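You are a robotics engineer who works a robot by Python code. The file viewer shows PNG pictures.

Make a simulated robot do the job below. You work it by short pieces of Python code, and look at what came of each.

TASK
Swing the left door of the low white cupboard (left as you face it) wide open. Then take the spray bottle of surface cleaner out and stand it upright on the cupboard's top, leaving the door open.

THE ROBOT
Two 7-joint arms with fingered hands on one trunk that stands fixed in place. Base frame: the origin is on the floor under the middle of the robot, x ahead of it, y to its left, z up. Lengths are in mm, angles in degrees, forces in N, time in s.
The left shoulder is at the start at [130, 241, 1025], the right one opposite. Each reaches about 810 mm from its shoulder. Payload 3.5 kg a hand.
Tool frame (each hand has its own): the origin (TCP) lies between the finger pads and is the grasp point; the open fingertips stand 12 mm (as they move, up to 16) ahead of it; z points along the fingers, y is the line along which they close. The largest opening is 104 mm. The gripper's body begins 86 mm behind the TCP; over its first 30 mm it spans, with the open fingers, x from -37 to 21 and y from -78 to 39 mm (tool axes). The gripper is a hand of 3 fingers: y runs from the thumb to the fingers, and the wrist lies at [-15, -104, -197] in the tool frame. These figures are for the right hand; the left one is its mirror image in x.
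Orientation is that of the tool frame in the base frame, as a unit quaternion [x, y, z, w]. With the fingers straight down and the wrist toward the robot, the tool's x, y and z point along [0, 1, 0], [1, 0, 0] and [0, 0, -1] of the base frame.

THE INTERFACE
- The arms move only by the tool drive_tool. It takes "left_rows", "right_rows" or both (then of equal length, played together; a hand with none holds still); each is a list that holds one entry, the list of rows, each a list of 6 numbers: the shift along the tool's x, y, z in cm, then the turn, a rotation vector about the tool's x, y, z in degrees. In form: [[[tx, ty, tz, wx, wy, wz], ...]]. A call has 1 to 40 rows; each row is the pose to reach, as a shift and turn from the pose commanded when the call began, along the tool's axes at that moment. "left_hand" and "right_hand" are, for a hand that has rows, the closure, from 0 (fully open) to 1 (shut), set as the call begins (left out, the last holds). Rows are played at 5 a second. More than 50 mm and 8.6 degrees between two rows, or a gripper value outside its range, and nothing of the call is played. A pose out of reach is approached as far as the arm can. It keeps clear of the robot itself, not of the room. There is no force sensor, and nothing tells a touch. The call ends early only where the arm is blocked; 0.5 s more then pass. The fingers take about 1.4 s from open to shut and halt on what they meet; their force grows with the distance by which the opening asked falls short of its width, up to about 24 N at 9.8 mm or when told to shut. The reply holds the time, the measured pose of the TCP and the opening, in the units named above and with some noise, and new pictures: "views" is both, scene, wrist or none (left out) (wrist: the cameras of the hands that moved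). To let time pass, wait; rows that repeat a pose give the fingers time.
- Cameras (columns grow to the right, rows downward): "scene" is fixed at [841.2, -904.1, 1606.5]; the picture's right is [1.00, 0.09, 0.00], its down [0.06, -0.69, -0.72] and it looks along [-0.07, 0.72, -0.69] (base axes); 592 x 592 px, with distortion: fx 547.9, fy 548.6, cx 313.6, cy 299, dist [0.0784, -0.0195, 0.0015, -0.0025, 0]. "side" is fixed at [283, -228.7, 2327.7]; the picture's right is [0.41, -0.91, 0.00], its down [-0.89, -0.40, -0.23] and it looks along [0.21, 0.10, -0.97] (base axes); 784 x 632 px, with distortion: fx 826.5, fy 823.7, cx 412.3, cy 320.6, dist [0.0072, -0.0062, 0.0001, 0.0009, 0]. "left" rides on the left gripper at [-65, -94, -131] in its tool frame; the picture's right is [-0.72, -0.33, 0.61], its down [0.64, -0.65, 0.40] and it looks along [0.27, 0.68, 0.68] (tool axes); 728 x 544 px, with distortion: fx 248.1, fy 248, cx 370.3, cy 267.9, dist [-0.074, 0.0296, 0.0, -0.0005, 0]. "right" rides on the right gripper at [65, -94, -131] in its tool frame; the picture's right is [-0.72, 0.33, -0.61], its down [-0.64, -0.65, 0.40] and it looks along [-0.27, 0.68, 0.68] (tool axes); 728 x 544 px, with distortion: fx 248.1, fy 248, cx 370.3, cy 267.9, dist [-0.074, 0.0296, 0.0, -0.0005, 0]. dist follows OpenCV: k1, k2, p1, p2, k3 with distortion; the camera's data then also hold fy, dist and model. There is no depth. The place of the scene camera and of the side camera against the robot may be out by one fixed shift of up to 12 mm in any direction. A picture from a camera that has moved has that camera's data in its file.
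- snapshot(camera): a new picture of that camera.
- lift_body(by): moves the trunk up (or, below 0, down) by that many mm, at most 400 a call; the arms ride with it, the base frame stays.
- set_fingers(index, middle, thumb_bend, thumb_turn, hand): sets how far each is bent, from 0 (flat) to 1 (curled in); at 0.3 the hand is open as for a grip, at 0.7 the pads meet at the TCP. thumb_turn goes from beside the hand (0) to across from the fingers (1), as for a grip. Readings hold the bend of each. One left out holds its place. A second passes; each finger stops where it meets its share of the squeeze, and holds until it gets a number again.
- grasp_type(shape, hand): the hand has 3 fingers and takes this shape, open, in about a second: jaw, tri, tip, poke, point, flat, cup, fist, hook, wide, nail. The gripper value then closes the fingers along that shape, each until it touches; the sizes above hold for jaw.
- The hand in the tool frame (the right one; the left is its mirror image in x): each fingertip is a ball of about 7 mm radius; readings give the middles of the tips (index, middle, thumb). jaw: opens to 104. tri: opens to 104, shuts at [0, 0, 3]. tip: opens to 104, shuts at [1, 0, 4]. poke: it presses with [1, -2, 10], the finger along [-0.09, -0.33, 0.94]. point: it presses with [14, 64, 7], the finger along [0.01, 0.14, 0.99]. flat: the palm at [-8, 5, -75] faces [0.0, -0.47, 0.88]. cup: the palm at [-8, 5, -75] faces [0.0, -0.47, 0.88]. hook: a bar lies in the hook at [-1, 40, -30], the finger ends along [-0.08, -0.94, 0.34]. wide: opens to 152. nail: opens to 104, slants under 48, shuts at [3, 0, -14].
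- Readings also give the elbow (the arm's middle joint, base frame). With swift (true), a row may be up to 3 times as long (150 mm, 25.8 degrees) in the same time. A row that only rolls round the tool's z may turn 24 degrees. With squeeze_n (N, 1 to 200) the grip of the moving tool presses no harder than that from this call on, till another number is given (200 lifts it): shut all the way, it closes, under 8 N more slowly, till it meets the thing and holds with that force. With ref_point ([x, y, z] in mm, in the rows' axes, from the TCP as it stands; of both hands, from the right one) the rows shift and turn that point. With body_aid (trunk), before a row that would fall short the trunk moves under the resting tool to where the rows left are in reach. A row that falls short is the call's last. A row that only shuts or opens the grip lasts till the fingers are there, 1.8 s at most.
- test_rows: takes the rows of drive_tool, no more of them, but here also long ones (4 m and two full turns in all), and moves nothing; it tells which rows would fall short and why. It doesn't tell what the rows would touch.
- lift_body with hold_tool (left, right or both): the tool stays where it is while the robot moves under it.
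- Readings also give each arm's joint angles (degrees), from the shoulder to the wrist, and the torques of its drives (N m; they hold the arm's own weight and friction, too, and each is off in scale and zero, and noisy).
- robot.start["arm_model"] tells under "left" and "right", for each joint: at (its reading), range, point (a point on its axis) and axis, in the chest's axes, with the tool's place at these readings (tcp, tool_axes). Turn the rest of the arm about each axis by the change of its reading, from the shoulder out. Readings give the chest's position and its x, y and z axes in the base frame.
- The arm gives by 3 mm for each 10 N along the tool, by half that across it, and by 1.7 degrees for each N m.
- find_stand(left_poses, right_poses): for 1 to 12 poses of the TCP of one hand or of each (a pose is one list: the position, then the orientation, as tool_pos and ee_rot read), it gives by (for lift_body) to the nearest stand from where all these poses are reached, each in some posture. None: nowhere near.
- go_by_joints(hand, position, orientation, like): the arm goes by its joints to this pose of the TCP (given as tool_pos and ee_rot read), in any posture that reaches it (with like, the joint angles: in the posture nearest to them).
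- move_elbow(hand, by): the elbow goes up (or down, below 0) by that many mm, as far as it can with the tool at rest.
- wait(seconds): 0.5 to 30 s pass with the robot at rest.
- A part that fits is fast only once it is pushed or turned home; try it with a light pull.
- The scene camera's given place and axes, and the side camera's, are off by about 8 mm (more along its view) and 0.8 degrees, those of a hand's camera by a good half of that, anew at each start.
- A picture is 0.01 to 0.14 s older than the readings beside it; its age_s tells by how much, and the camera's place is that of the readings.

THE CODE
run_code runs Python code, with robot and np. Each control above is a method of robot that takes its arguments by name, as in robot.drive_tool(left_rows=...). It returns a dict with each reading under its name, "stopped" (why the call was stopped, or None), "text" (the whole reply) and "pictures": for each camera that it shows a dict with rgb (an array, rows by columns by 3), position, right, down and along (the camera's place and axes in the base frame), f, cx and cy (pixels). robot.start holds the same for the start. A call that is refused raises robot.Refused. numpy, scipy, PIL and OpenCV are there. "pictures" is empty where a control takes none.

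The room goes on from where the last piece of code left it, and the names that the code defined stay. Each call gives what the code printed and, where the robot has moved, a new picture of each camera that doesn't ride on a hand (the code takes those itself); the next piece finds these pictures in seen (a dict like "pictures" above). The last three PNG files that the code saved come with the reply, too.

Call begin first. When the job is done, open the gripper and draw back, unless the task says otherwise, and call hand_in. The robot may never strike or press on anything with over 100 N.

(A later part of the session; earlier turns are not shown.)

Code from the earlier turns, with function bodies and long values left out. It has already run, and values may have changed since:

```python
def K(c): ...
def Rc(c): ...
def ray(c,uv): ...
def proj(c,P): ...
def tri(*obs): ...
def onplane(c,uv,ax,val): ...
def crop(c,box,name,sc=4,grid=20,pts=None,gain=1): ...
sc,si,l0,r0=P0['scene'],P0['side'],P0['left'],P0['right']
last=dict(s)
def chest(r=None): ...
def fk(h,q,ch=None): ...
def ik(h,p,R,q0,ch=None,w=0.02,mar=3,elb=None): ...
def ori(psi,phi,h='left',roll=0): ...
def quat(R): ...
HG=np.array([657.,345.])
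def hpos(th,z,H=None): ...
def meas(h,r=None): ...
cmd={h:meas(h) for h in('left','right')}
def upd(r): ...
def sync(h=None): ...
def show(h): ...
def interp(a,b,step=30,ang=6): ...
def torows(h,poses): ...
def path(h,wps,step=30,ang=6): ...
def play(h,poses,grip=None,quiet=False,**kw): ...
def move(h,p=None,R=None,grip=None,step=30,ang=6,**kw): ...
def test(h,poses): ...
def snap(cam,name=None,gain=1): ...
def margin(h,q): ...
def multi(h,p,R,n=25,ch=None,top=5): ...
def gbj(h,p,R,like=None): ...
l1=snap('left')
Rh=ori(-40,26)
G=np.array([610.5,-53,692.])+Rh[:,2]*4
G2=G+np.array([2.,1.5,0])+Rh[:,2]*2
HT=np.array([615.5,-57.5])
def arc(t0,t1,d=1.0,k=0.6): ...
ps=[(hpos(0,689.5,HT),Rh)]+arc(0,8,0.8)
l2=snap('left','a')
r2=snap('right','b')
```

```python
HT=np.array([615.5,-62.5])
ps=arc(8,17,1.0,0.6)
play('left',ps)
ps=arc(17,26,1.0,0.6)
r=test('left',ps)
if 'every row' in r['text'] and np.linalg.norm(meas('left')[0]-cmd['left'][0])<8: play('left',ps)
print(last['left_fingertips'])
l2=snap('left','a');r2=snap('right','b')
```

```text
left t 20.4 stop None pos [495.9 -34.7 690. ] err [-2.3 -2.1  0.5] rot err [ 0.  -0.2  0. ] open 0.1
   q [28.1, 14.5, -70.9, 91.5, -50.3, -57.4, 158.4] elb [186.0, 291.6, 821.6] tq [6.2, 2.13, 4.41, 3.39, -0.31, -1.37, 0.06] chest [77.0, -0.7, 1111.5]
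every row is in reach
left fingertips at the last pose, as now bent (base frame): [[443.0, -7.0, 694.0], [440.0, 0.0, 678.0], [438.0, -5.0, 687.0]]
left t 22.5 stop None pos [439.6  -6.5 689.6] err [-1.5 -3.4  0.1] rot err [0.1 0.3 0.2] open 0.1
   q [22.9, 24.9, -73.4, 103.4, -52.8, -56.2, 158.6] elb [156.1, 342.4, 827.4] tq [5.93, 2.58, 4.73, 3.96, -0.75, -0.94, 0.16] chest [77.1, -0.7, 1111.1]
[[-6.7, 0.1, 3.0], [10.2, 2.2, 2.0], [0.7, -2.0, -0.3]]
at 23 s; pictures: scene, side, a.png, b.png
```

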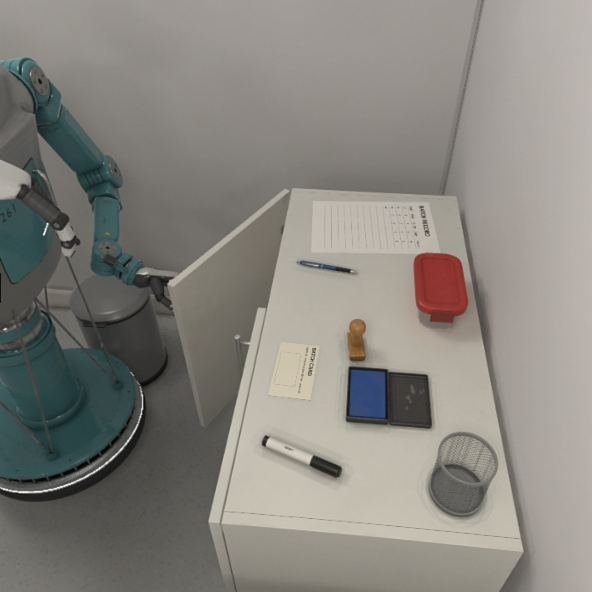

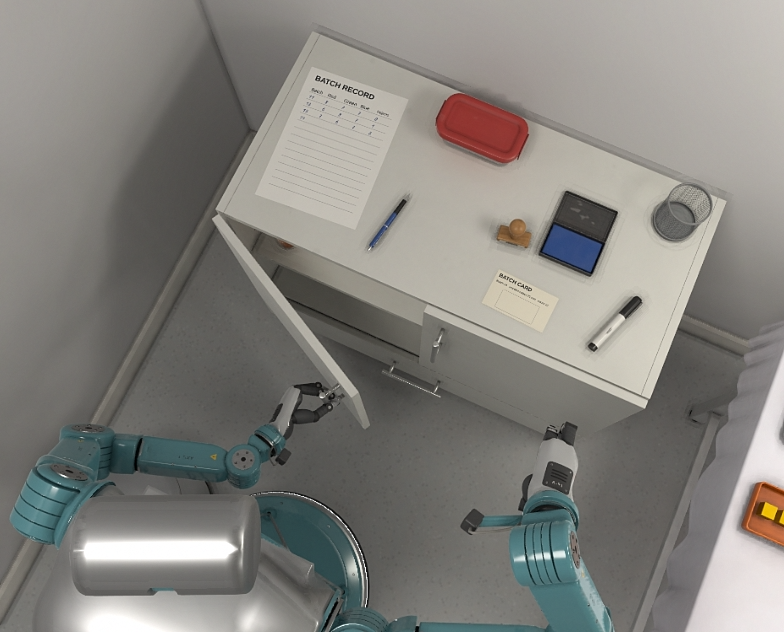

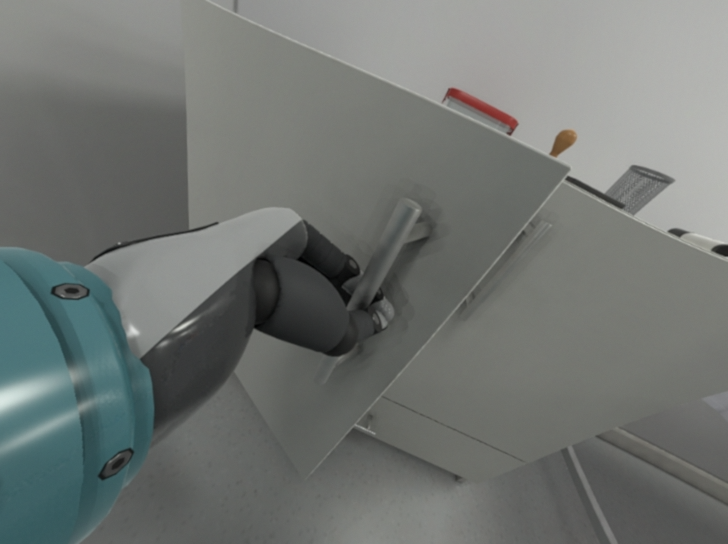

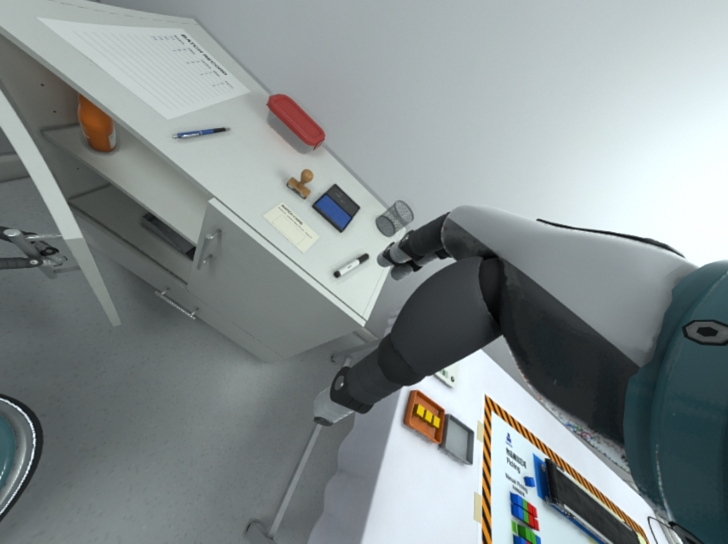

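```python
def psi_of(t): return np.interp(t,[26,45,60,80,100],[-55.6,-72,-80,-80,-72])
def phi_of(t): return np.interp(t,[26,100],[26,26])
def arc2(t0,t1,d=1.5):
    n=int(np.ceil(abs(t1-t0)/d))
    return [(hpos(t,689.5,HT),ori(psi_of(t),phi_of(t))) for t in np.linspace(t0,t1,n+1)[1:]]
ps=arc2(26,100,3)
test('left',ps)
q=np.array(last['left_joint angles'])
for i,(p,RR) in enumerate(ps):
    q,e=ik('left',p,RR,q)
    if i%3==0:
        pts=fk('left',q)[2];print(p,q,round(e,1),'elb',pts[3],'wr',pts[5])
S=seen['side'];C=seen['scene']
print('door tip top',tri((S,(362,426)),(C,(170,282)),(r2,(75,238))))
print('wall',tri((l0,(398,288)),(S,(251,131))))
print(onplane(r2,(100,148),2,530))
```

```text
every row is in reach
left fingertips at the last pose, as now bent (base frame): [[264.0, 451.0, 694.0], [264.0, 460.0, 680.0], [261.0, 456.0, 689.0]]
[423.4   8.5 689.5] [ 21.9  29.6 -74.2 106.3 -54.5 -53.5 160.5] 0.0 elb [149.5 364.9 836. ] wr [237.7 109.7 762.4]
[374.2  48.6 689.5] [ 18.6  42.3 -76.4 113.5 -61.2 -46.7 167.1] 0.0 elb [129.3 422.3 867.2] wr [203.7 173.6 762.4]
[331.9  95.8 689.5] [-11.5  44.3 -42.5 116.7 -76.  -18.8 169. ] 0.0 elb [ 23.  436.8 888.7] wr [178.1 240.9 762.5]
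[297.3 149.  689.5] [-33.7  27.5  -6.2 116.2 -68.2  18.1 149.7] 0.0 elb [-77.6 376.3 899.9] wr [156.  306.3 762.4]
[271.4 206.9 689.5] [-39.2  26.9   6.4 112.5 -58.7  32.5 142.3] 0.0 elb [-95.5 379.3 918.5] wr [136.6 369.9 762.4]
[254.7 268.1 689.5] [-41.5  27.8  15.9 106.2 -51.6  43.3 138.3] 0.0 elb [-100.1  387.6  929.9] wr [119.9 431.  762.4]
[247.6 331.1 689.5] [-40.9  30.4  22.6  97.2 -46.   52.5 136.2] 0.0 elb [-91.9 402.2 933.9] wr [110.4 491.9 762.4]
[250.4 394.5 689.5] [-38.3  33.3  27.2  86.8 -41.8  58.8 135.5] 0.0 elb [-77.1 416.4 932.3] wr [103.4 546.5 762.4]
[262.9 456.6 689.5] [-32.9  37.7  29.1  74.  -38.8  64.4 135.5] 0.0 elb [-49.3 435.6 927.4] wr [106.8 599.3 762.4]
door tip top (array([431.2, -66.3, 825.7]), array([43.2, 23.9, 21. ]))
wall (array([1064.6,  627.3,  168.7]), array([1.6, 1.6]))
[755.3 282.2 530. ]
at 23 s; pictures: scene, side
```

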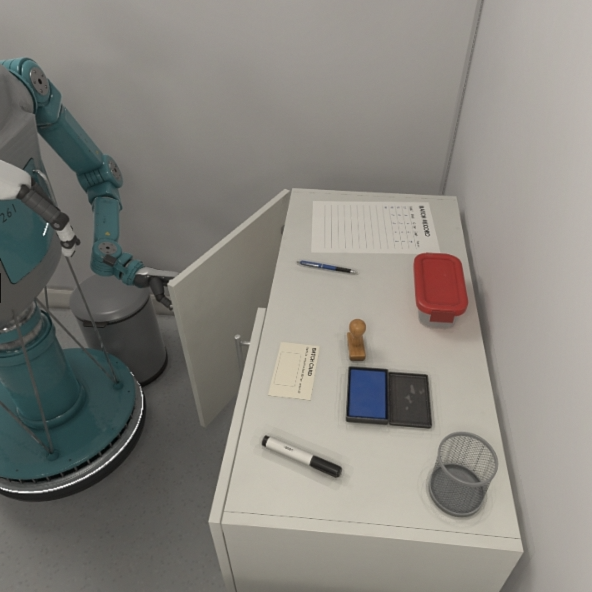

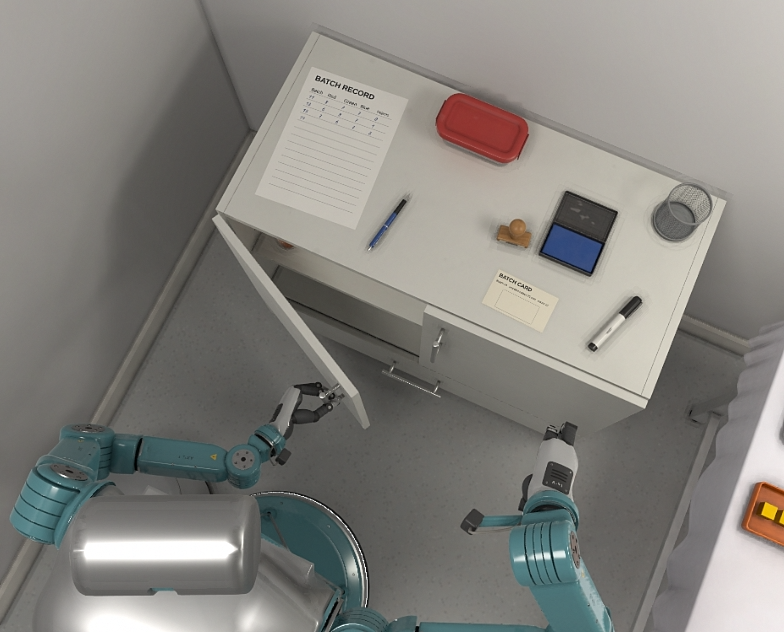

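```python
def psi_of(t): return np.interp(t,[26,45,60,80,100],[-55.6,-74,-80,-74,-58])
th=26
log=[]
def swing(t1,d=1.3):
    global th,HT
    r=play('left',arc2(th,t1,d))
    th=t1
    p=meas('left')[0];e=(p-cmd['left'][0])[:2]
    u=cmd['left'][0][:2]-HG;u/=np.linalg.norm(u);tn=np.array([u[1],-u[0]])
    print('   th',th,'radial err %.1f tang err %.1f'%(e@u,e@tn))
    log.append((th,p))
    if abs(e@u)>2.5:
        u0=HT-HG;u0/=np.linalg.norm(u0);HT=HT+u0*(e@u)*0.7
    return (not r['stopped']) and np.linalg.norm(e)<9
for t in (35,44,53,62):
    if not swing(t): break
l2=snap('left','a');r2=snap('right','b')
```

```text
left t 24.3 stop None pos [385.4  31.9 690.5] err [-3.9 -3.1  1. ] rot err [-0.2  0.1 -0.1] open 0.1
   q [15.9, 37.3, -71.5, 111.7, -59.2, -45.5, 162.2] elb [123.4, 399.7, 853.0] tq [5.86, 6.07, 7.05, 3.31, -0.64, -2.04, 0.21] chest [77.7, -2.3, 1110.6]
   th 35 radial err 4.9 tang err 0.9
left t 26.2 stop None pos [337.9  77.5 688.7] err [-3.6 -1.  -0.8] rot err [-0.2  0.1 -0. ] open 0.1
   q [2.0, 47.5, -59.2, 116.0, -71.1, -29.2, 169.5] elb [71.2, 446.0, 885.2] tq [3.17, 7.59, 5.57, 2.56, 0.04, -1.73, 0.08] chest [77.6, -2.2, 1110.9]
   th 44 radial err 3.4 tang err 1.5
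left t 28.0 stop None pos [298.7 128.9 689.7] err [-2.9 -1.   0.2] rot err [-0.1  0.1  0. ] open 0.1
   q [-31.6, 30.7, -13.2, 117.2, -64.6, 10.4, 146.9] elb [-63.5, 389.7, 900.3] tq [-1.47, 3.31, 3.37, 3.87, 0.28, -0.6, 0.03] chest [77.9, 0.5, 1110.6]
   th 53 radial err 3.0 tang err 0.7
left t 30.0 stop None pos [269.2 188.3 690.1] err [-1.2  1.   0.6] rot err [ 0.3 -0.1  0. ] open 0.1
   q [-39.8, 28.7, 1.6, 114.4, -55.4, 26.5, 138.1] elb [-94.2, 387.0, 922.9] tq [-3.05, 3.95, 1.78, 4.53, 0.45, 0.56, 0.17] chest [78.2, 0.8, 1110.6]
   th 62 radial err 0.8 tang err 1.3
at 30 s; pictures: scene, side, a.png, b.png
```

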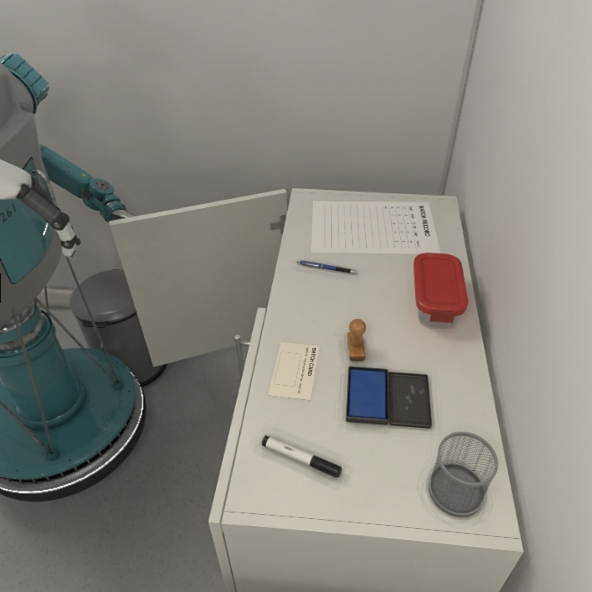

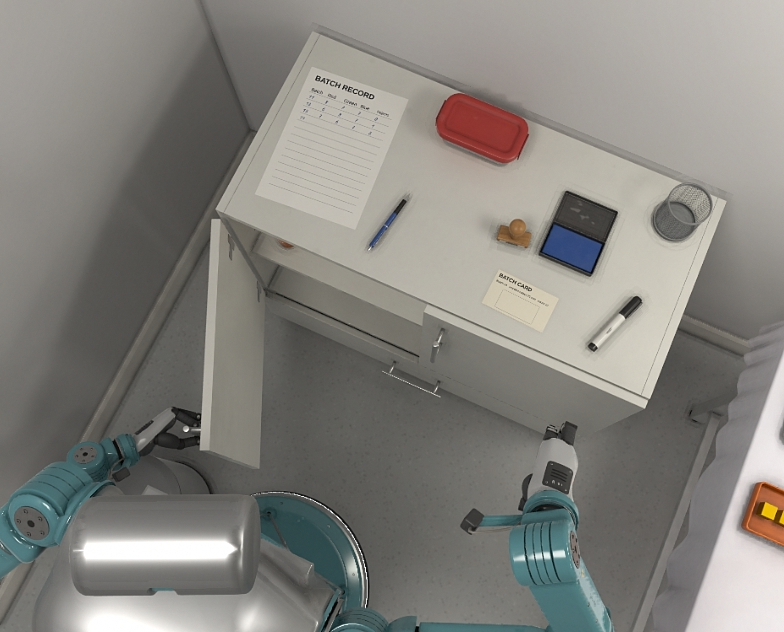

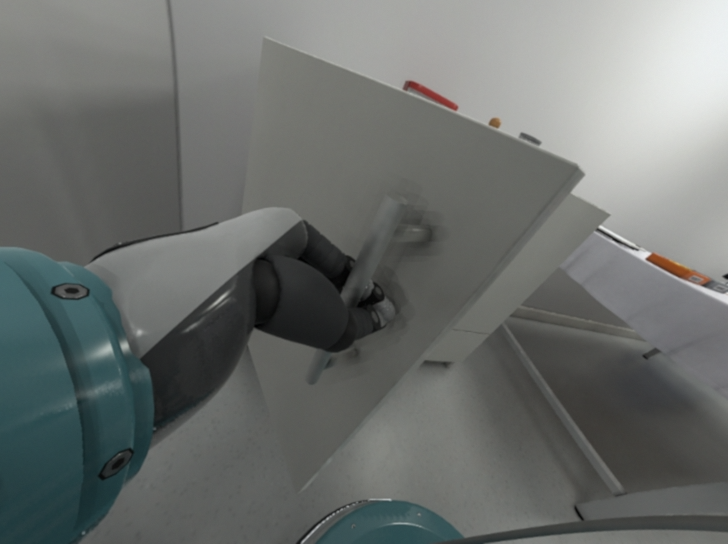

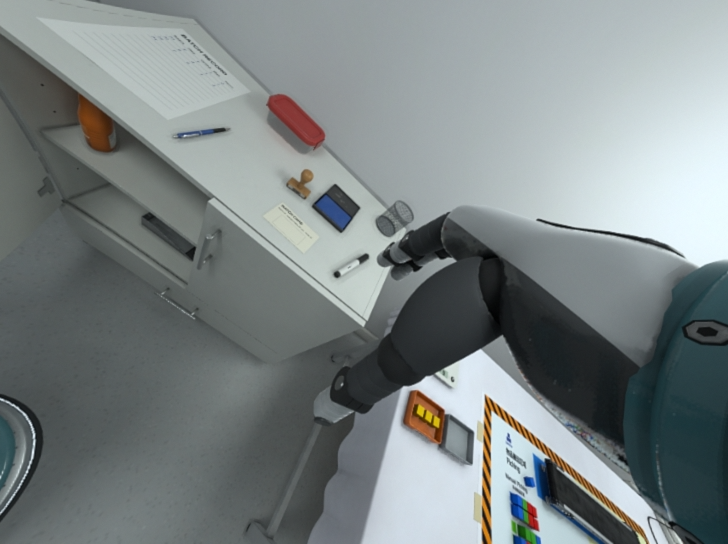

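```python
S=seen['side'];C=seen['scene']
print('bin foot',[onplane(S,uv,2,10) for uv in ((209,490),(200,472),(185,463))],[onplane(sc,uv,2,10) for uv in ((167,358),(160,374),(145,384))])
for z in (250,300,350): print('bin lid',z,[onplane(sc,uv,2,z) for uv in ((149,295),(70,305),(112,270),(105,322))],onplane(S,(135,452),2,z))
print('door top corners',onplane(S,(212,219),2,813),onplane(S,(220,219),2,813),onplane(S,(201,449),2,813),onplane(S,(210,450),2,813))
print('closed: ',onplane(si,(213,219),2,813),onplane(si,(421,310),2,813))
print('door tip bottom',tri((S,(259,467)),(C,(154,365)),(l2,(301,491))))
print('door tip top outer',tri((S,(201,449)),(C,(110,221)),(l2,(578,165))))
crop(S,(130,180,330,500),'a',3)
```

```text
bin foot [array([115.4, 308.7,  10. ]), array([148.4, 354.1,  10. ]), array([153.1, 403.4,  10. ])] [array([163.6, 393.5,  10. ]), array([160.5, 316.8,  10. ]), array([121. , 267.9,  10. ])]
bin lid 250 [array([117.2, 480.5, 250. ]), array([-136.8,  405.5,  250. ]), array([-61.1, 601.5, 250. ]), array([ 12.4, 336.1, 250. ])] [139.2 464.1 250. ]
bin lid 300 [array([143.9, 429.5, 300. ]), array([-100.7,  357.2,  300. ]), array([-27.8, 546. , 300. ]), array([ 43. , 290.4, 300. ])] [142.6 447.4 300. ]
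bin lid 350 [array([170.6, 378.4, 350. ]), array([-64.7, 309. , 350. ]), array([  5.4, 490.5, 350. ]), array([ 73.5, 244.7, 350. ])] [146.1 430.7 350. ]
door top corners [634.5 357.5 813. ] [640.9 343.3 813. ] [232.4 169.8 813. ] [237.5 154.1 813. ]
closed:  [635.3 355.7 813. ] [635.5 -86.9 813. ]
door tip bottom (array([242. , 154.8, 273.4]), array([10.4,  5.1,  8.1]))
door tip top outer (array([235.4, 168.8, 809.8]), array([3.6, 6.9, 5.6]))
at 30 s; pictures: a.png
```

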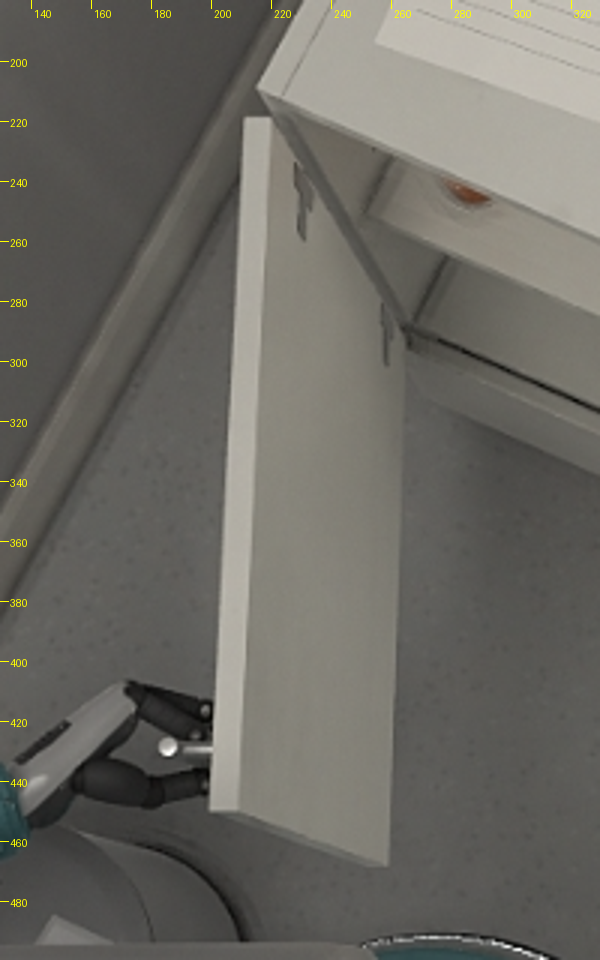

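```python
off=np.array([610.5,-53,771])-onplane(si,(391.5,324.5),2,771)
bar=onplane(S,(185.5,428.5),2,771)+off
HG=np.array([648.,347.]);H0=np.array([610.5,-53])
def angof(b): 
    v=b[:2]-HG;v0=H0-HG;return (np.degrees(np.arctan2(v0[1],v0[0])-np.arctan2(v[1],v[0])))%360
print(off,bar,np.linalg.norm(bar[:2]-HG),np.linalg.norm(H0-HG),angof(bar))
p,R=meas('left');print('bar in tool',R.T@(np.r_[bar[:2],p[2]]-p))
th=angof(bar)
bt=cmd['left'][1].T@(hpos(th,689.5)-cmd['left'][0]);print(bt)
def psi_of(t): return np.interp(t,[65,80,100],[-79.4,-75,-60])
dr=0
def arc2(t0,t1,d=1.5):
    n=int(np.ceil(abs(t1-t0)/d));out=[]
    u0=(H0-HG)/np.linalg.norm(H0-HG)
    for t in np.linspace(t0,t1,n+1)[1:]:
        R=ori(psi_of(t),26);out.append((hpos(t,689.5,H0+u0*dr)-R@bt,R))
    return out
def swing(t1,d=1.3):
    global th,dr
    r=play('left',arc2(th,t1,d))
    th=t1
    p=meas('left')[0];e=(p-cmd['left'][0])[:2]
    u=cmd['left'][0][:2]-HG;u/=np.linalg.norm(u);tn=np.array([u[1],-u[0]])
    print('   th',th,'radial err %.1f tang err %.1f'%(e@u,e@tn))
    if abs(e@u)>2.5: dr+=(e@u)*0.7
    return (not r['stopped']) and np.linalg.norm(e)<7 and e@tn>-2.5
test('left',arc2(th,100,3))
for t in (73,80,85,90):
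    if not swing(t,1.0): break
l2=snap('left','a')
```

```text
[ 15.2 -10.1   0. ] [268.1 215.2 771. ] 402.13069350585744 401.7539669997049 65.50417610275802
bar in tool [ 11.8   3.9 -23.8]
[ 12.2   3.2 -25. ]
every row is in reach
left fingertips at the last pose, as now bent (base frame): [[275.0, 423.0, 694.0], [273.0, 431.0, 678.0], [271.0, 428.0, 687.0]]
left t 32.3 stop None pos [256.2 237.8 690.2] err [-1.4 -0.3  0.7] rot err [ 0.2 -0.   0. ] open 0.1
   q [-43.3, 27.4, 10.4, 110.9, -50.0, 34.2, 135.4] elb [-104.0, 385.0, 936.1] tq [-4.03, 3.98, 3.14, 3.99, 0.4, 0.26, 0.12] chest [78.1, 0.7, 1110.3]
   th 73 radial err 1.4 tang err 0.1
left t 34.2 stop None pos [250.8 287.4 690.9] err [-0.8  0.6  1.4] rot err [-0.3  0.2 -0.2] open 0.1
   q [-44.0, 27.6, 17.2, 105.1, -45.5, 41.6, 134.5] elb [-106.6, 388.9, 937.5] tq [-5.26, 3.37, 2.71, 4.15, 0.58, 0.93, 0.1] chest [77.5, -1.2, 1112.1]
   th 80 radial err 0.7 tang err 0.7
left t 35.7 stop None pos [252.4 323.1 689.5] err [0.3 1.  0. ] rot err [-0.2  0.2  0.2] open 0.1
   q [-44.2, 27.3, 20.9, 101.7, -42.1, 43.3, 133.9] elb [-108.8, 387.7, 941.9] tq [-3.93, 4.24, 3.95, 3.83, 0.84, 0.44, 0.12] chest [77.4, -1.2, 1112.1]
   th 85 radial err -0.3 tang err 1.0
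left t 37.2 stop None pos [257.6 358.1 691. ] err [1.9 0.5 1.5] rot err [-0.1 -0.2  0.3] open 0.1
   q [-43.1, 27.1, 24.5, 97.6, -40.1, 45.5, 134.2] elb [-103.6, 387.6, 936.9] tq [-3.05, 5.71, 4.66, 4.09, 1.12, 0.48, 0.09] chest [77.3, -1.3, 1112.1]
   th 90 radial err -1.9 tang err 0.6
at 37 s; pictures: scene, side, a.png
```

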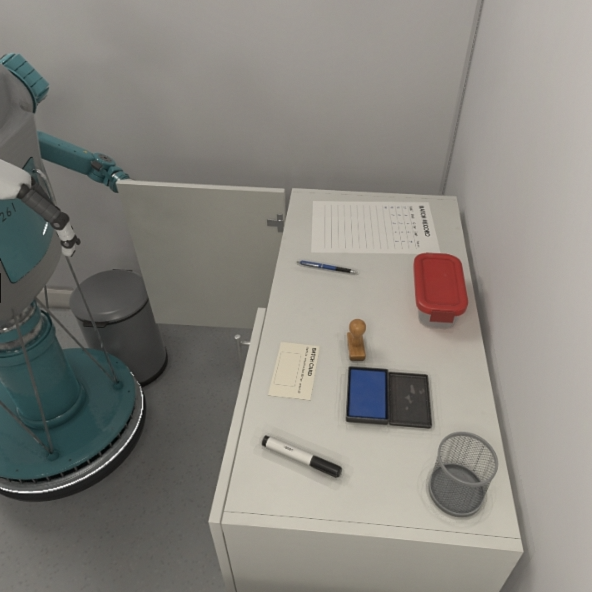

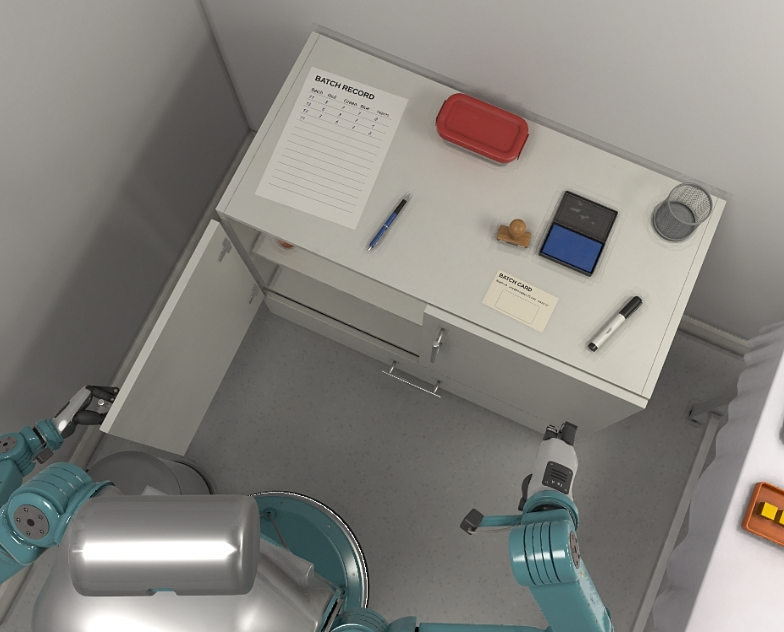

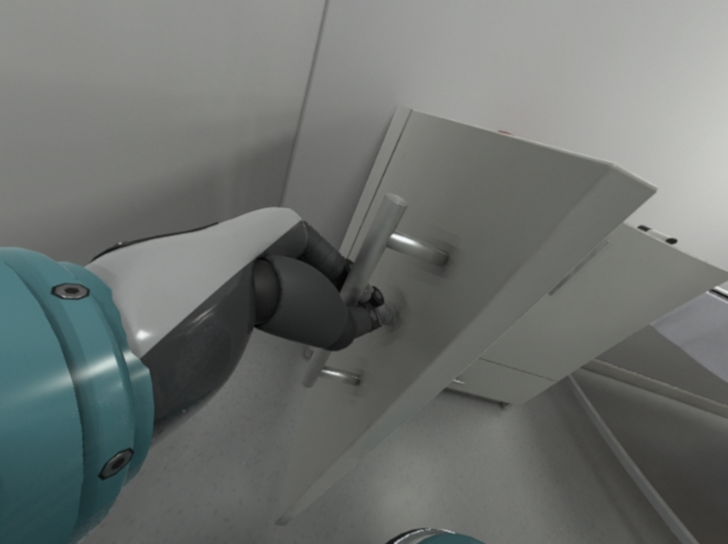

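```python
def psi_of(t): return np.interp(t,[90,100],[-67.5,-72])
dr-=1.5
for t in (92.5,95,97.5,100):
    if not swing(t,0.7): break
l2=snap('left','a')
```

```text
left t 38.3 stop None pos [257.5 376.3 689.7] err [-1.1  1.7  0.2] rot err [-0.1 -0.2  0.2] open 0.1
   q [-42.0, 29.6, 25.3, 94.2, -38.9, 48.3, 134.4] elb [-97.4, 401.9, 939.2] tq [-1.64, 6.37, 4.99, 4.47, 1.35, 0.6, 0.19] chest [77.2, -1.1, 1112.1]
   th 92.5 radial err 1.2 tang err 1.6
left t 39.5 stop None pos [260.4 391.9 688.9] err [-0.5  0.2 -0.6] rot err [-0.4 -0.3  0.3] open 0.1
   q [-40.5, 31.8, 25.8, 90.4, -37.8, 51.1, 134.3] elb [-87.4, 409.7, 935.7] tq [-1.54, 6.19, 4.75, 4.24, 1.2, 0.37, 0.14] chest [77.1, -1.2, 1112.1]
   th 95 radial err 0.5 tang err 0.1
left t 40.7 stop None pos [263.3 408.9 689.4] err [-0.5  0.2 -0.1] rot err [-0.2 -0.3  0.2] open 0.1
   q [-38.7, 34.4, 26.1, 86.2, -36.8, 54.3, 134.1] elb [-74.6, 421.3, 935.7] tq [-0.66, 7.67, 5.07, 4.09, 1.37, 0.44, 0.15] chest [77.1, -1.2, 1112.1]
   th 97.5 radial err 0.6 tang err 0.1
left t 42.0 stop None pos [267.4 425.1 689.2] err [-0.2 -0.5 -0.3] rot err [-0.3 -0.3  0.2] open 0.1
   q [-36.1, 36.5, 26.2, 81.7, -36.9, 57.7, 134.6] elb [-62.8, 430.3, 933.7] tq [-2.95, 7.54, 4.42, 3.21, 0.64, 0.28, 0.09] chest [77.4, -1.3, 1112.4]
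   th 100 radial err 0.1 tang err -0.5
at 42 s; pictures: scene, side, a.png
```

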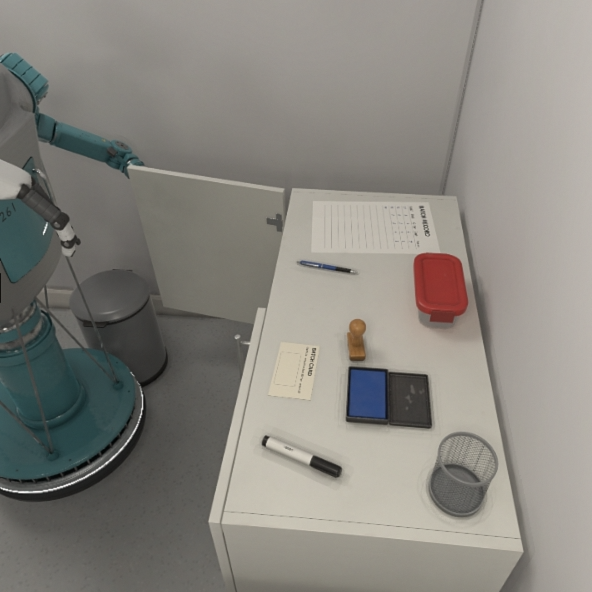

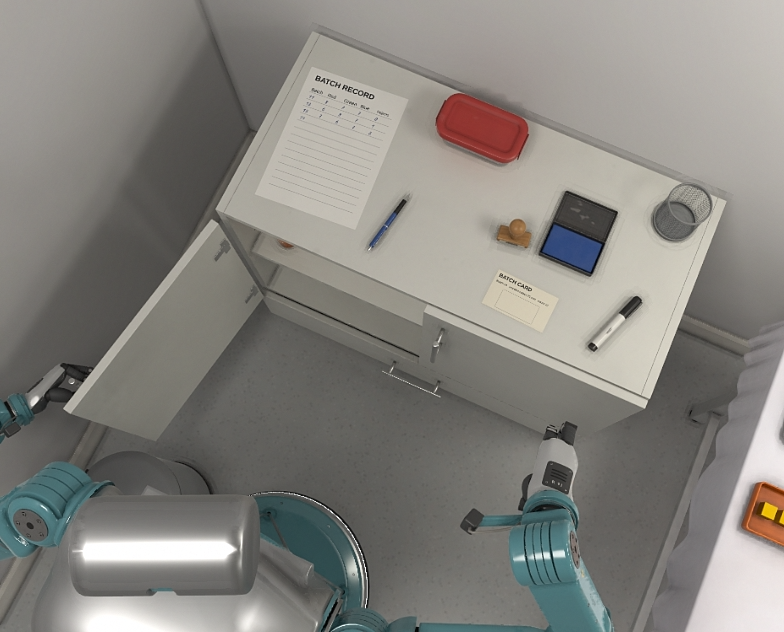

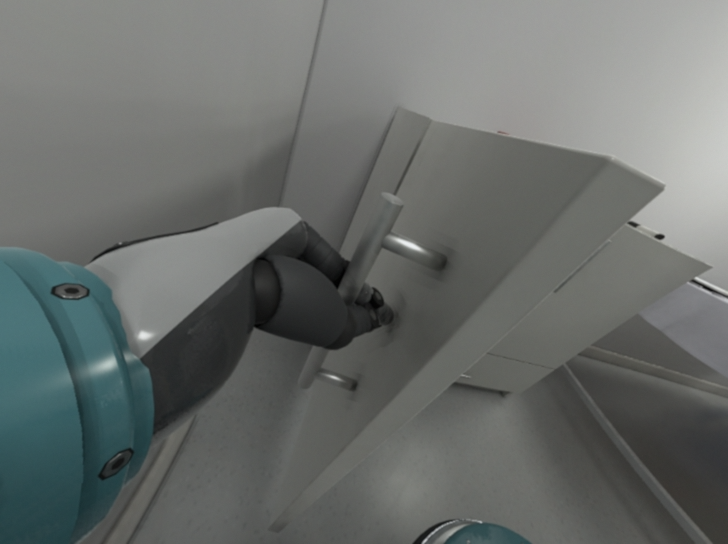

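```python
def tri2(*obs):
    A=np.zeros((2,2));b=np.zeros(2);rs=[]
    for c,uv in obs:
        o,d=ray(c,uv);d=d[:2]/np.linalg.norm(d[:2]);M=np.eye(2)-np.outer(d,d);A+=M;b+=M@o[:2];rs.append((o[:2],M))
    p=np.linalg.solve(A,b);return p,np.array([np.linalg.norm(M@(p-o)) for o,M in rs])
print(tri2((l2,(304,100)),(sc,(464,100)),(l1,(267,50)),(r0,(165,60)),(l0,(270,203))))
print(onplane(l2,(193,421),2,0),onplane(l2,(138,540),2,0),onplane(l0,(410,293),2,0))
print(fk('left',last['left_joint angles'])[2])
crop(l2,(60,380,260,544),'a',4,gain=1.5)
```

```text
(array([1118.1,  640.9]), array([2.3, 1.6, 0.1, 2.1, 1. ]))
[431.7 635.1   0. ] [235.8 622.6   0. ] [1108.7  629.1    0. ]
[[  96.9  172.2 1108.1]
 [  96.9  239.2 1108.1]
 [  42.5  293.  1059.9]
 [ -61.9  428.9  933.1]
 [ -20.2  483.2  869.3]
 [ 111.6  566.   761.5]
 [ 155.5  538.8  742.6]]
at 42 s; pictures: a.png
```

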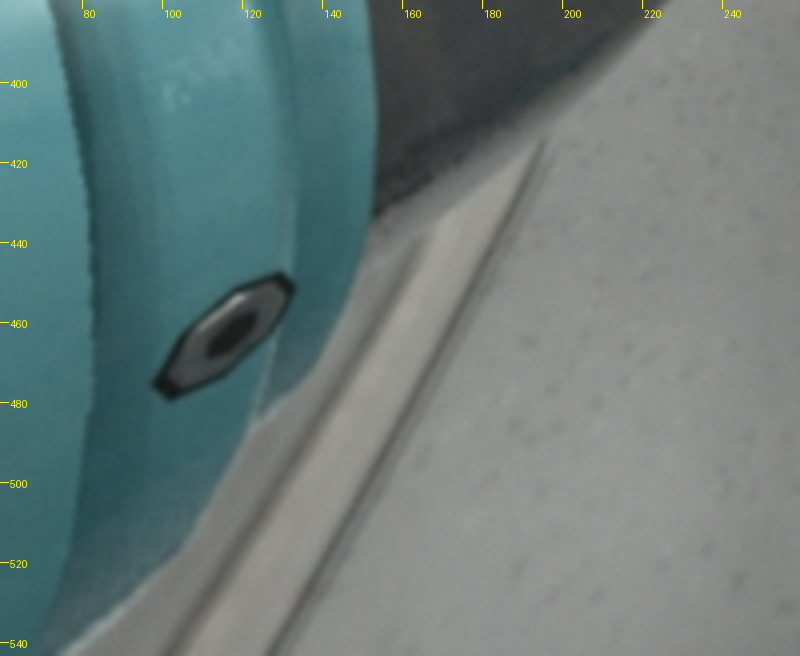

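```python
p0,R0=cmd['left']
barp=p0+R0@bt
def relpose(b,psi,dz=0):
    R=ori(psi,26);f=np.array([np.cos(np.radians(psi)),np.sin(np.radians(psi)),0]);
    return (barp+f*b-R[:,1]*bt[1]+[0,0,dz],R)
print(barp,relpose(27.8,-72)[0],p0)
ps=[relpose(b,ps_) for b,ps_ in ((26,-71.5),(22,-70),(18,-69),(14,-67.5),(9,-65.5),(4,-63.5),(-2,-61.5),(-9,-59.5),(-16,-57.5),(-23,-56),(-30,-55))]
for p,R in ps[::2]: print(p,p+R@[15,-104,-197])
r=test('left',ps)
if 'every row' in r['text']: play('left',ps,grip=0.70)
l2=snap('left','a')
```

```text
[262.  453.  689.5] [267.6 425.6 689.5] [267.6 425.6 689.5]
[267.2 427.3 689.5] [110.3 568.5 762.4]
[265.5 435.  689.5] [102.6 569.2 762.4]
[262.8 443.5 689.5] [ 92.  567.4 762.4]
[258.2 453.2 689.5] [ 79.2 565.  762.4]
[250.7 464.8 689.5] [ 64.3 563.8 762.4]
[242.2 475.7 689.5] [ 51.7 566.5 762.4]
every row is in reach
left fingertips at the last pose, as now bent (base frame): [[243.0, 471.0, 694.0], [244.0, 478.0, 679.0], [243.0, 478.0, 688.0]]
left t 44.7 stop None pos [241.  475.4 689.3] err [-1.2 -0.3 -0.2] rot err [0.1 0.1 0.1] open 32.8
   q [-41.2, 29.2, 33.4, 81.7, -32.1, 51.8, 134.1] elb [-95.5, 400.4, 938.7] tq [-4.6, 5.87, 4.99, 3.22, 0.81, 0.39, 0.09] chest [77.2, -1.4, 1112.4]
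at 45 s; pictures: scene, side, a.png
```

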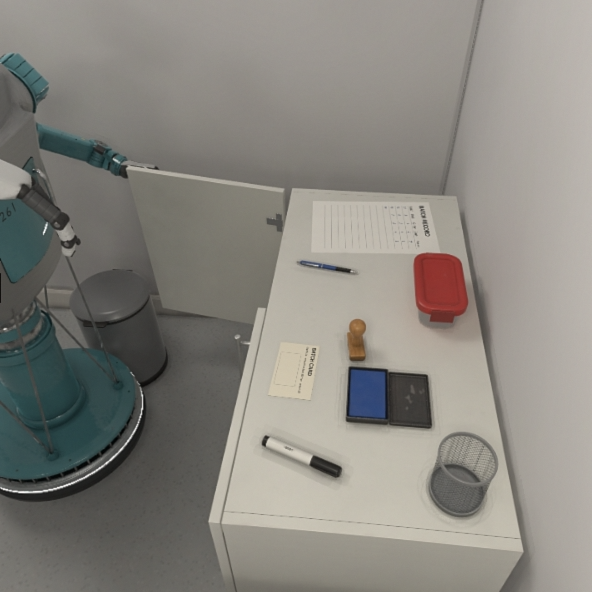

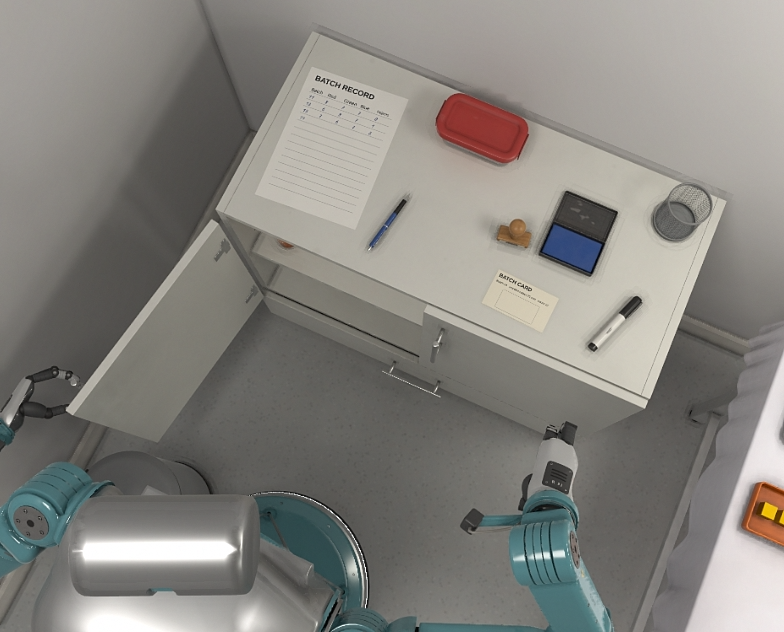

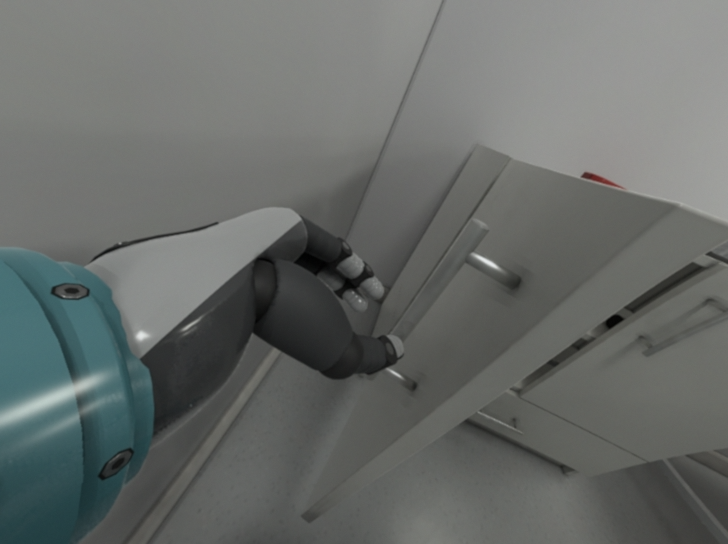

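```python
p0,R0=cmd['left']
ps=path('left',[(p0+[-8,3,10],R0),(p0+[-8,3,190],R0),((380,450,960),ori(-50,26)),((520,380,1050),ori(-45,26))],30,6)
r=test('left',ps)
q=np.array(last['left_joint angles'])
for i,(p,RR) in enumerate(ps):
    q,e=ik('left',p,RR,q)
    if i%3==0:
        pts=fk('left',q)[2];print(p,q,round(e,1),'elb',pts[3],'wr',pts[5])
if 'every row' in r['text']:
    play('left',ps[:8])
```

```text
every row is in reach
left fingertips at the last pose, as now bent (base frame): [[540.0, 391.0, 1054.0], [535.0, 397.0, 1038.0], [505.0, 361.0, 1049.0]]
[234.2 478.7 699.5] [-43.1  29.3  35.1  82.6 -31.4  52.8 134.6] 0.0 elb [-100.   401.3  944.3] wr [ 43.2 569.5 772.4]
[234.2 478.7 789.5] [-57.8  29.4  46.2 100.6 -29.   47.4 144.1] 0.0 elb [-134.1  405.3 1003.8] wr [ 43.2 569.5 862.4]
[234.2 478.7 879.5] [-63.   24.5  62.4 112.9 -36.5  49.8 162.7] 0.0 elb [-155.3  387.4 1028.7] wr [ 43.2 569.5 952.4]
[307.1 464.4 919.8] [-63.   32.9  61.8 119.5 -35.9  35.2 169. ] 19.7 elb [-131.6  424.2 1034.6] wr [108.9 553.2 972.4]
[380. 450. 960.] [-63.   45.7  60.  121.8 -29.1  19.4 169. ] 44.9 elb [ -86.4  472.3 1045.5] wr [179.  537.1 984.7]
[440.  420.  998.6] [-63.   58.1  59.  126.  -22.    1.9 169. ] 63.4 elb [ -33.4  508.3 1058.9] wr [ 240.4  498.6 1001.6]
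[ 500.   390.  1037.1] [-56.7  71.   74.1 131.9  55.8 -33.  107.7] 0.0 elb [  32.3  533.4 1075.1] wr [ 296.9  448.8 1110.1]
left t 46.8 stop None pos [259.  476.1 895.3] err [0.5 2.2 2.4] rot err [ 0.1 -0.1 -0.2] open 32.8
   q [-66.7, 28.2, 63.3, 116.8, -33.5, 43.0, 164.1] elb [-147.3, 404.7, 1049.7] tq [-4.9, 1.72, 5.83, 2.15, 0.93, 0.05, 0.08] chest [77.5, -1.2, 1112.1]
at 47 s; pictures: scene, side
```

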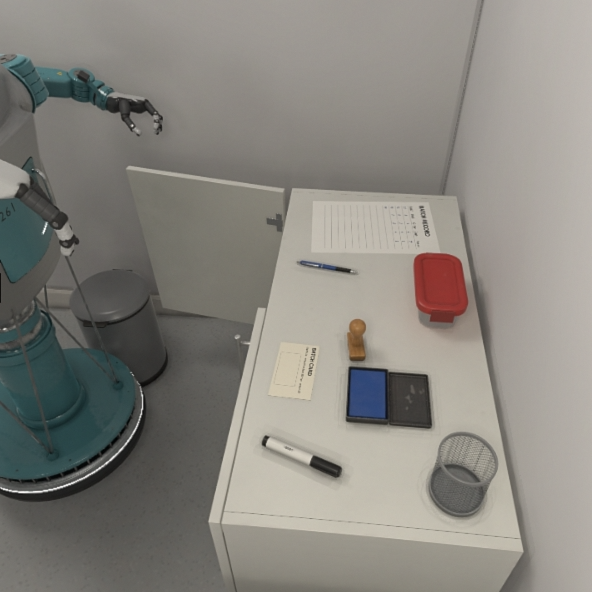

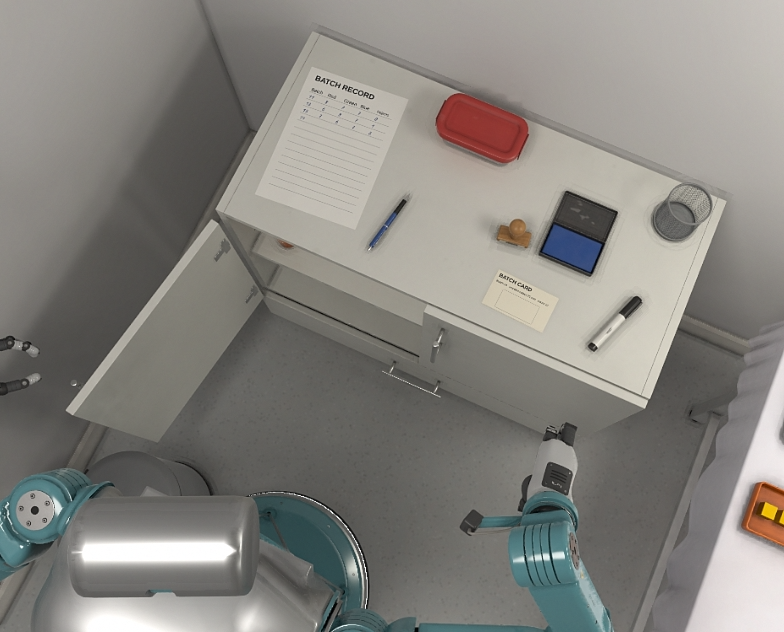

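```python
ps=path('left',[((380,440,960),ori(-50,26)),((500,300,960),ori(-40,26)),((520,180,920),ori(-30,26))],30,6)
r=test('left',ps)
if 'every row' in r['text']:
    play('left',ps[:5]);play('left',ps[5:11]);play('left',ps[11:])
l3=snap('left','a')
```

```text
left hand would fall short: row 2, 3, 4, 5, 6, 7, 8, 9, 10, 11, 12, 13, 14, 15, 16, 17 (row 2: joint 1, 7 at its end (1 is at the shoulder); short by 17.0 mm and 1.0 degrees; another posture of the arm reaches the last pose; with body_aid the robot looks for a place from which the rows are in reach)
left fingertips at the last pose, as now bent (base frame): [[536.0, 196.0, 924.0], [530.0, 201.0, 908.0], [510.0, 158.0, 919.0]]
at 47 s; pictures: scene, side, a.png
```

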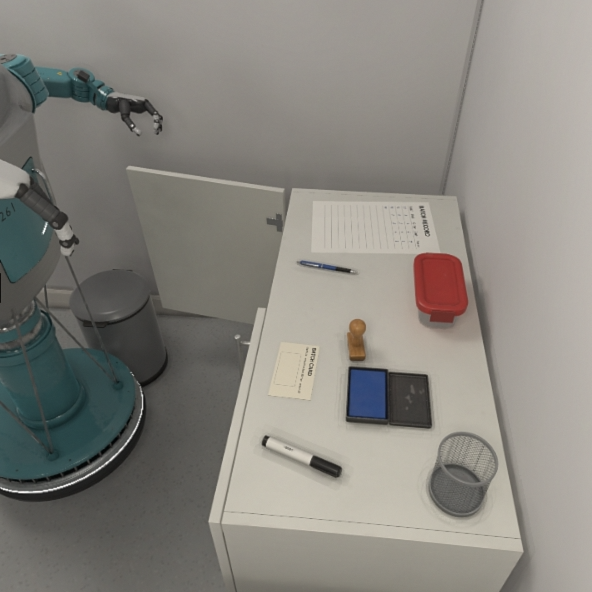

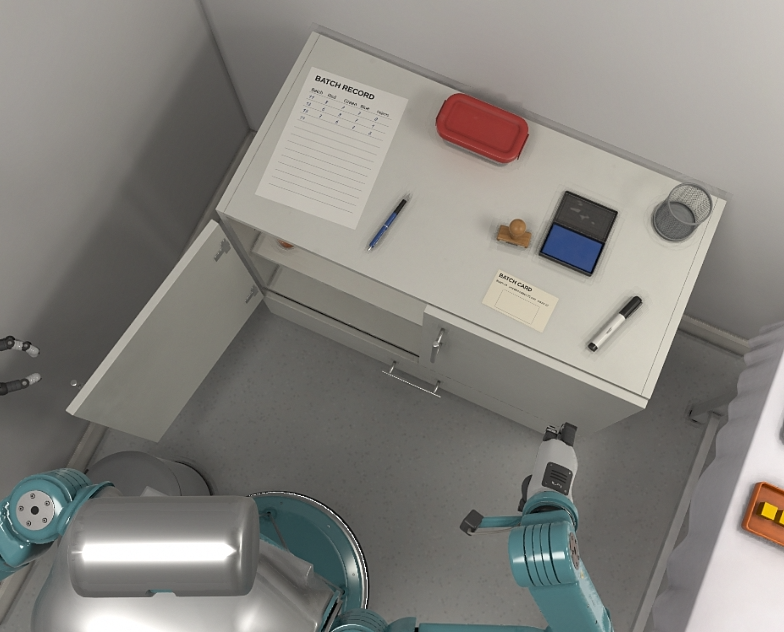

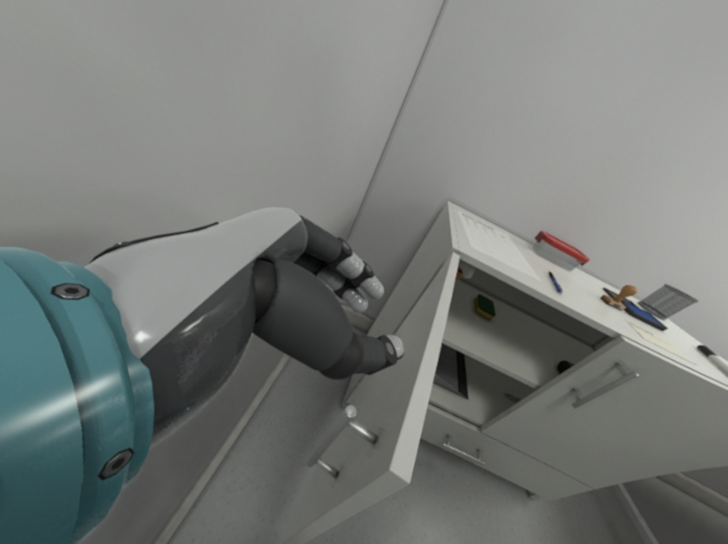

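```python
def hand_pts(h,p,R):
    sx=1 if h=='right' else -1
    L=np.array([[0,0,12],[0,70,0],[0,-68,0],[-28*sx,74,-40],[24*sx,74,-40],[-37*sx,39,-100],[21*sx,39,-100],[-37*sx,-78,-110],[21*sx,-78,-110],[65*sx,-94,-131]],float)
    return p+L@R.T
def jpath(h,q0,q1,n=9):
    for t in np.linspace(0,1,n):
        pp,RR,pts=fk(h,q0+(q1-q0)*t);hp=hand_pts(h,pp,RR)
        print(pp,'elb',pts[3],'wr',pts[5],'hand minz %.0f maxy %.0f miny %.0f'%(hp[:,2].min(),hp[:,1].max(),hp[:,1].min()))
q0=np.array(last['left_joint angles'])
pg,Rg=np.array([540,250,1000.]),ori(-45,26)
sols=multi('left',pg,Rg,20,top=6)
qg,e=ik('left',pg,Rg,np.array([30,40,-20,130,20,-60,110.]));print(qg,e)
jpath('left',q0,qg)
```

```text
[ 33.2  -9.6  22.  140.6  14.8 -93.8  50.8] mar 3 elb [228.3 199.9 837.5] wr [ 336.2  306.2 1072.9]
   [ 64.8  79.3 -58.7 140.6  16.9 -57.4 148.1] mar 3 elb [ 169.6  531.2 1070.7] wr [ 336.2  306.2 1073. ]
   [ 23.6  37.6   0.9 140.6  24.4 -75.5  99.1] mar 3 elb [171.8 423.5 879.1] wr [ 336.2  306.2 1072.9]
   [ 112.9   80.2 -110.   140.6   13.5  -55.1  158.4] mar 3 elb [ 175.4  532.  1112.3] wr [ 336.1  306.2 1072.9]
   [ -15.5  144.    -1.7  140.6  -12.   -54.3 -137. ] mar 3 elb [ 236.3  417.3 1309.6] wr [ 336.1  306.2 1072.9]
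   [  44.6   75.2  -36.2  140.5 -161.    59.4  -39.1] mar 3 elb [ 166.5  526.6 1041. ] wr [ 336.1  306.3 1072.9]
[ 24.4  50.9  -5.8 140.6  24.  -69.6 112.7] 0.003529909309106744
[259.5 474.6 896.5] elb [-149.7  404.5 1047.1] wr [ 67.4 563.1 969.4] hand minz 889 maxy 584 miny 435
[332.4 466.  916.5] elb [-124.6  414.9  998.9] wr [121.  535.4 939.7] hand minz 899 maxy 571 miny 420
[394.3 455.7 940.8] elb [-90.7 424.6 958.7] wr [176.2 503.4 928.3] hand minz 902 maxy 555 miny 405
[447.1 439.3 963.5] elb [-50.2 433.6 927.8] wr [227.5 468.6 933.1] hand minz 915 maxy 533 miny 384
[491.4 413.2 982.2] elb [ -5.6 442.1 907.3] wr [270.7 432.8 951. ] hand minz 934 maxy 502 miny 356
[525.4 376.4 996.3] elb [ 40.6 450.  897.4] wr [303.5 397.4 977.8] hand minz 957 maxy 465 miny 319
[ 546.1  331.9 1004.7] elb [ 85.8 457.5 897.8] wr [ 324.8  363.8 1009.4] hand minz 977 maxy 424 miny 277
[ 551.   286.7 1006.3] elb [128.  464.7 907.6] wr [ 335.2  333.1 1042.1] hand minz 988 maxy 385 miny 235
[ 540.  250. 1000.] elb [165.1 471.6 925.5] wr [ 336.2  306.2 1072.9] hand minz 992 maxy 353 miny 202
at 47 s; pictures: none, as the robot has not moved
```

```python
gbj('left',pg,Rg,[20,35,0,140,24,-75,100])
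ps=path('left',[((520,200,900),ori(-35,20)),((500,170,720),ori(-25,12))],30,6)
r=test('left',ps)
q=np.array(last['left_joint angles'])
for i,(p,RR) in enumerate(ps):
    q,e=ik('left',p,RR,q)
    if i%2==0:
        pts=fk('left',q)[2];print(p,q,round(e,1),'elb',pts[3],'wr',pts[5])
```

```text
left t 50.8 stop None pos [ 540.2  251.1 1000.9] err [0.2 1.1 0.9] rot err [-0.2  0.2  0.2] open 32.8
   q [46.7, 75.4, -38.3, 140.7, 18.9, -59.7, 141.8] elb [168.7, 528.1, 1042.0] tq [6.8, 7.45, 6.16, 1.67, -0.49, 0.4, 0.11] chest [77.8, -0.4, 1112.1]
every row is in reach
left fingertips at the last pose, as now bent (base frame): [[514.0, 188.0, 725.0], [511.0, 190.0, 708.0], [492.0, 147.0, 719.0]]
[535.  237.5 975. ] [ 42.7  70.6 -41.5 141.    7.9 -63.  145.9] 5.1 elb [ 175.4  518.4 1016.8] wr [ 332.3  287.9 1041.7]
[525.  212.5 925. ] [ 35.   59.9 -48.4 141.  -13.4 -71.9 151.6] 0.9 elb [180.1 490.4 958.3] wr [312.2 244.8 982.5]
[517.1 195.7 874.3] [ 28.3  51.7 -54.  135.2 -30.5 -73.6 157.2] 0.0 elb [169.8 462.3 915. ] wr [299.8 214.6 923.6]
[511.4 187.1 822.9] [ 23.5  45.9 -57.8 126.1 -43.7 -72.1 165.2] 0.0 elb [156.  439.7 887.4] wr [291.8 196.  864.4]
[505.7 178.6 771.4] [ 11.5  34.6 -49.1 114.8 -57.8 -63.5 169. ] 0.0 elb [112.  393.6 846.9] wr [284.6 177.2 805.3]
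[500. 170. 720.] [ -8.9  -2.8 -12.9 102.4 -89.8 -24.5 169. ] 4.3 elb [ 14.  219.2 817.2] wr [279.1 158.6 751.1]
at 51 s; pictures: scene, side
```

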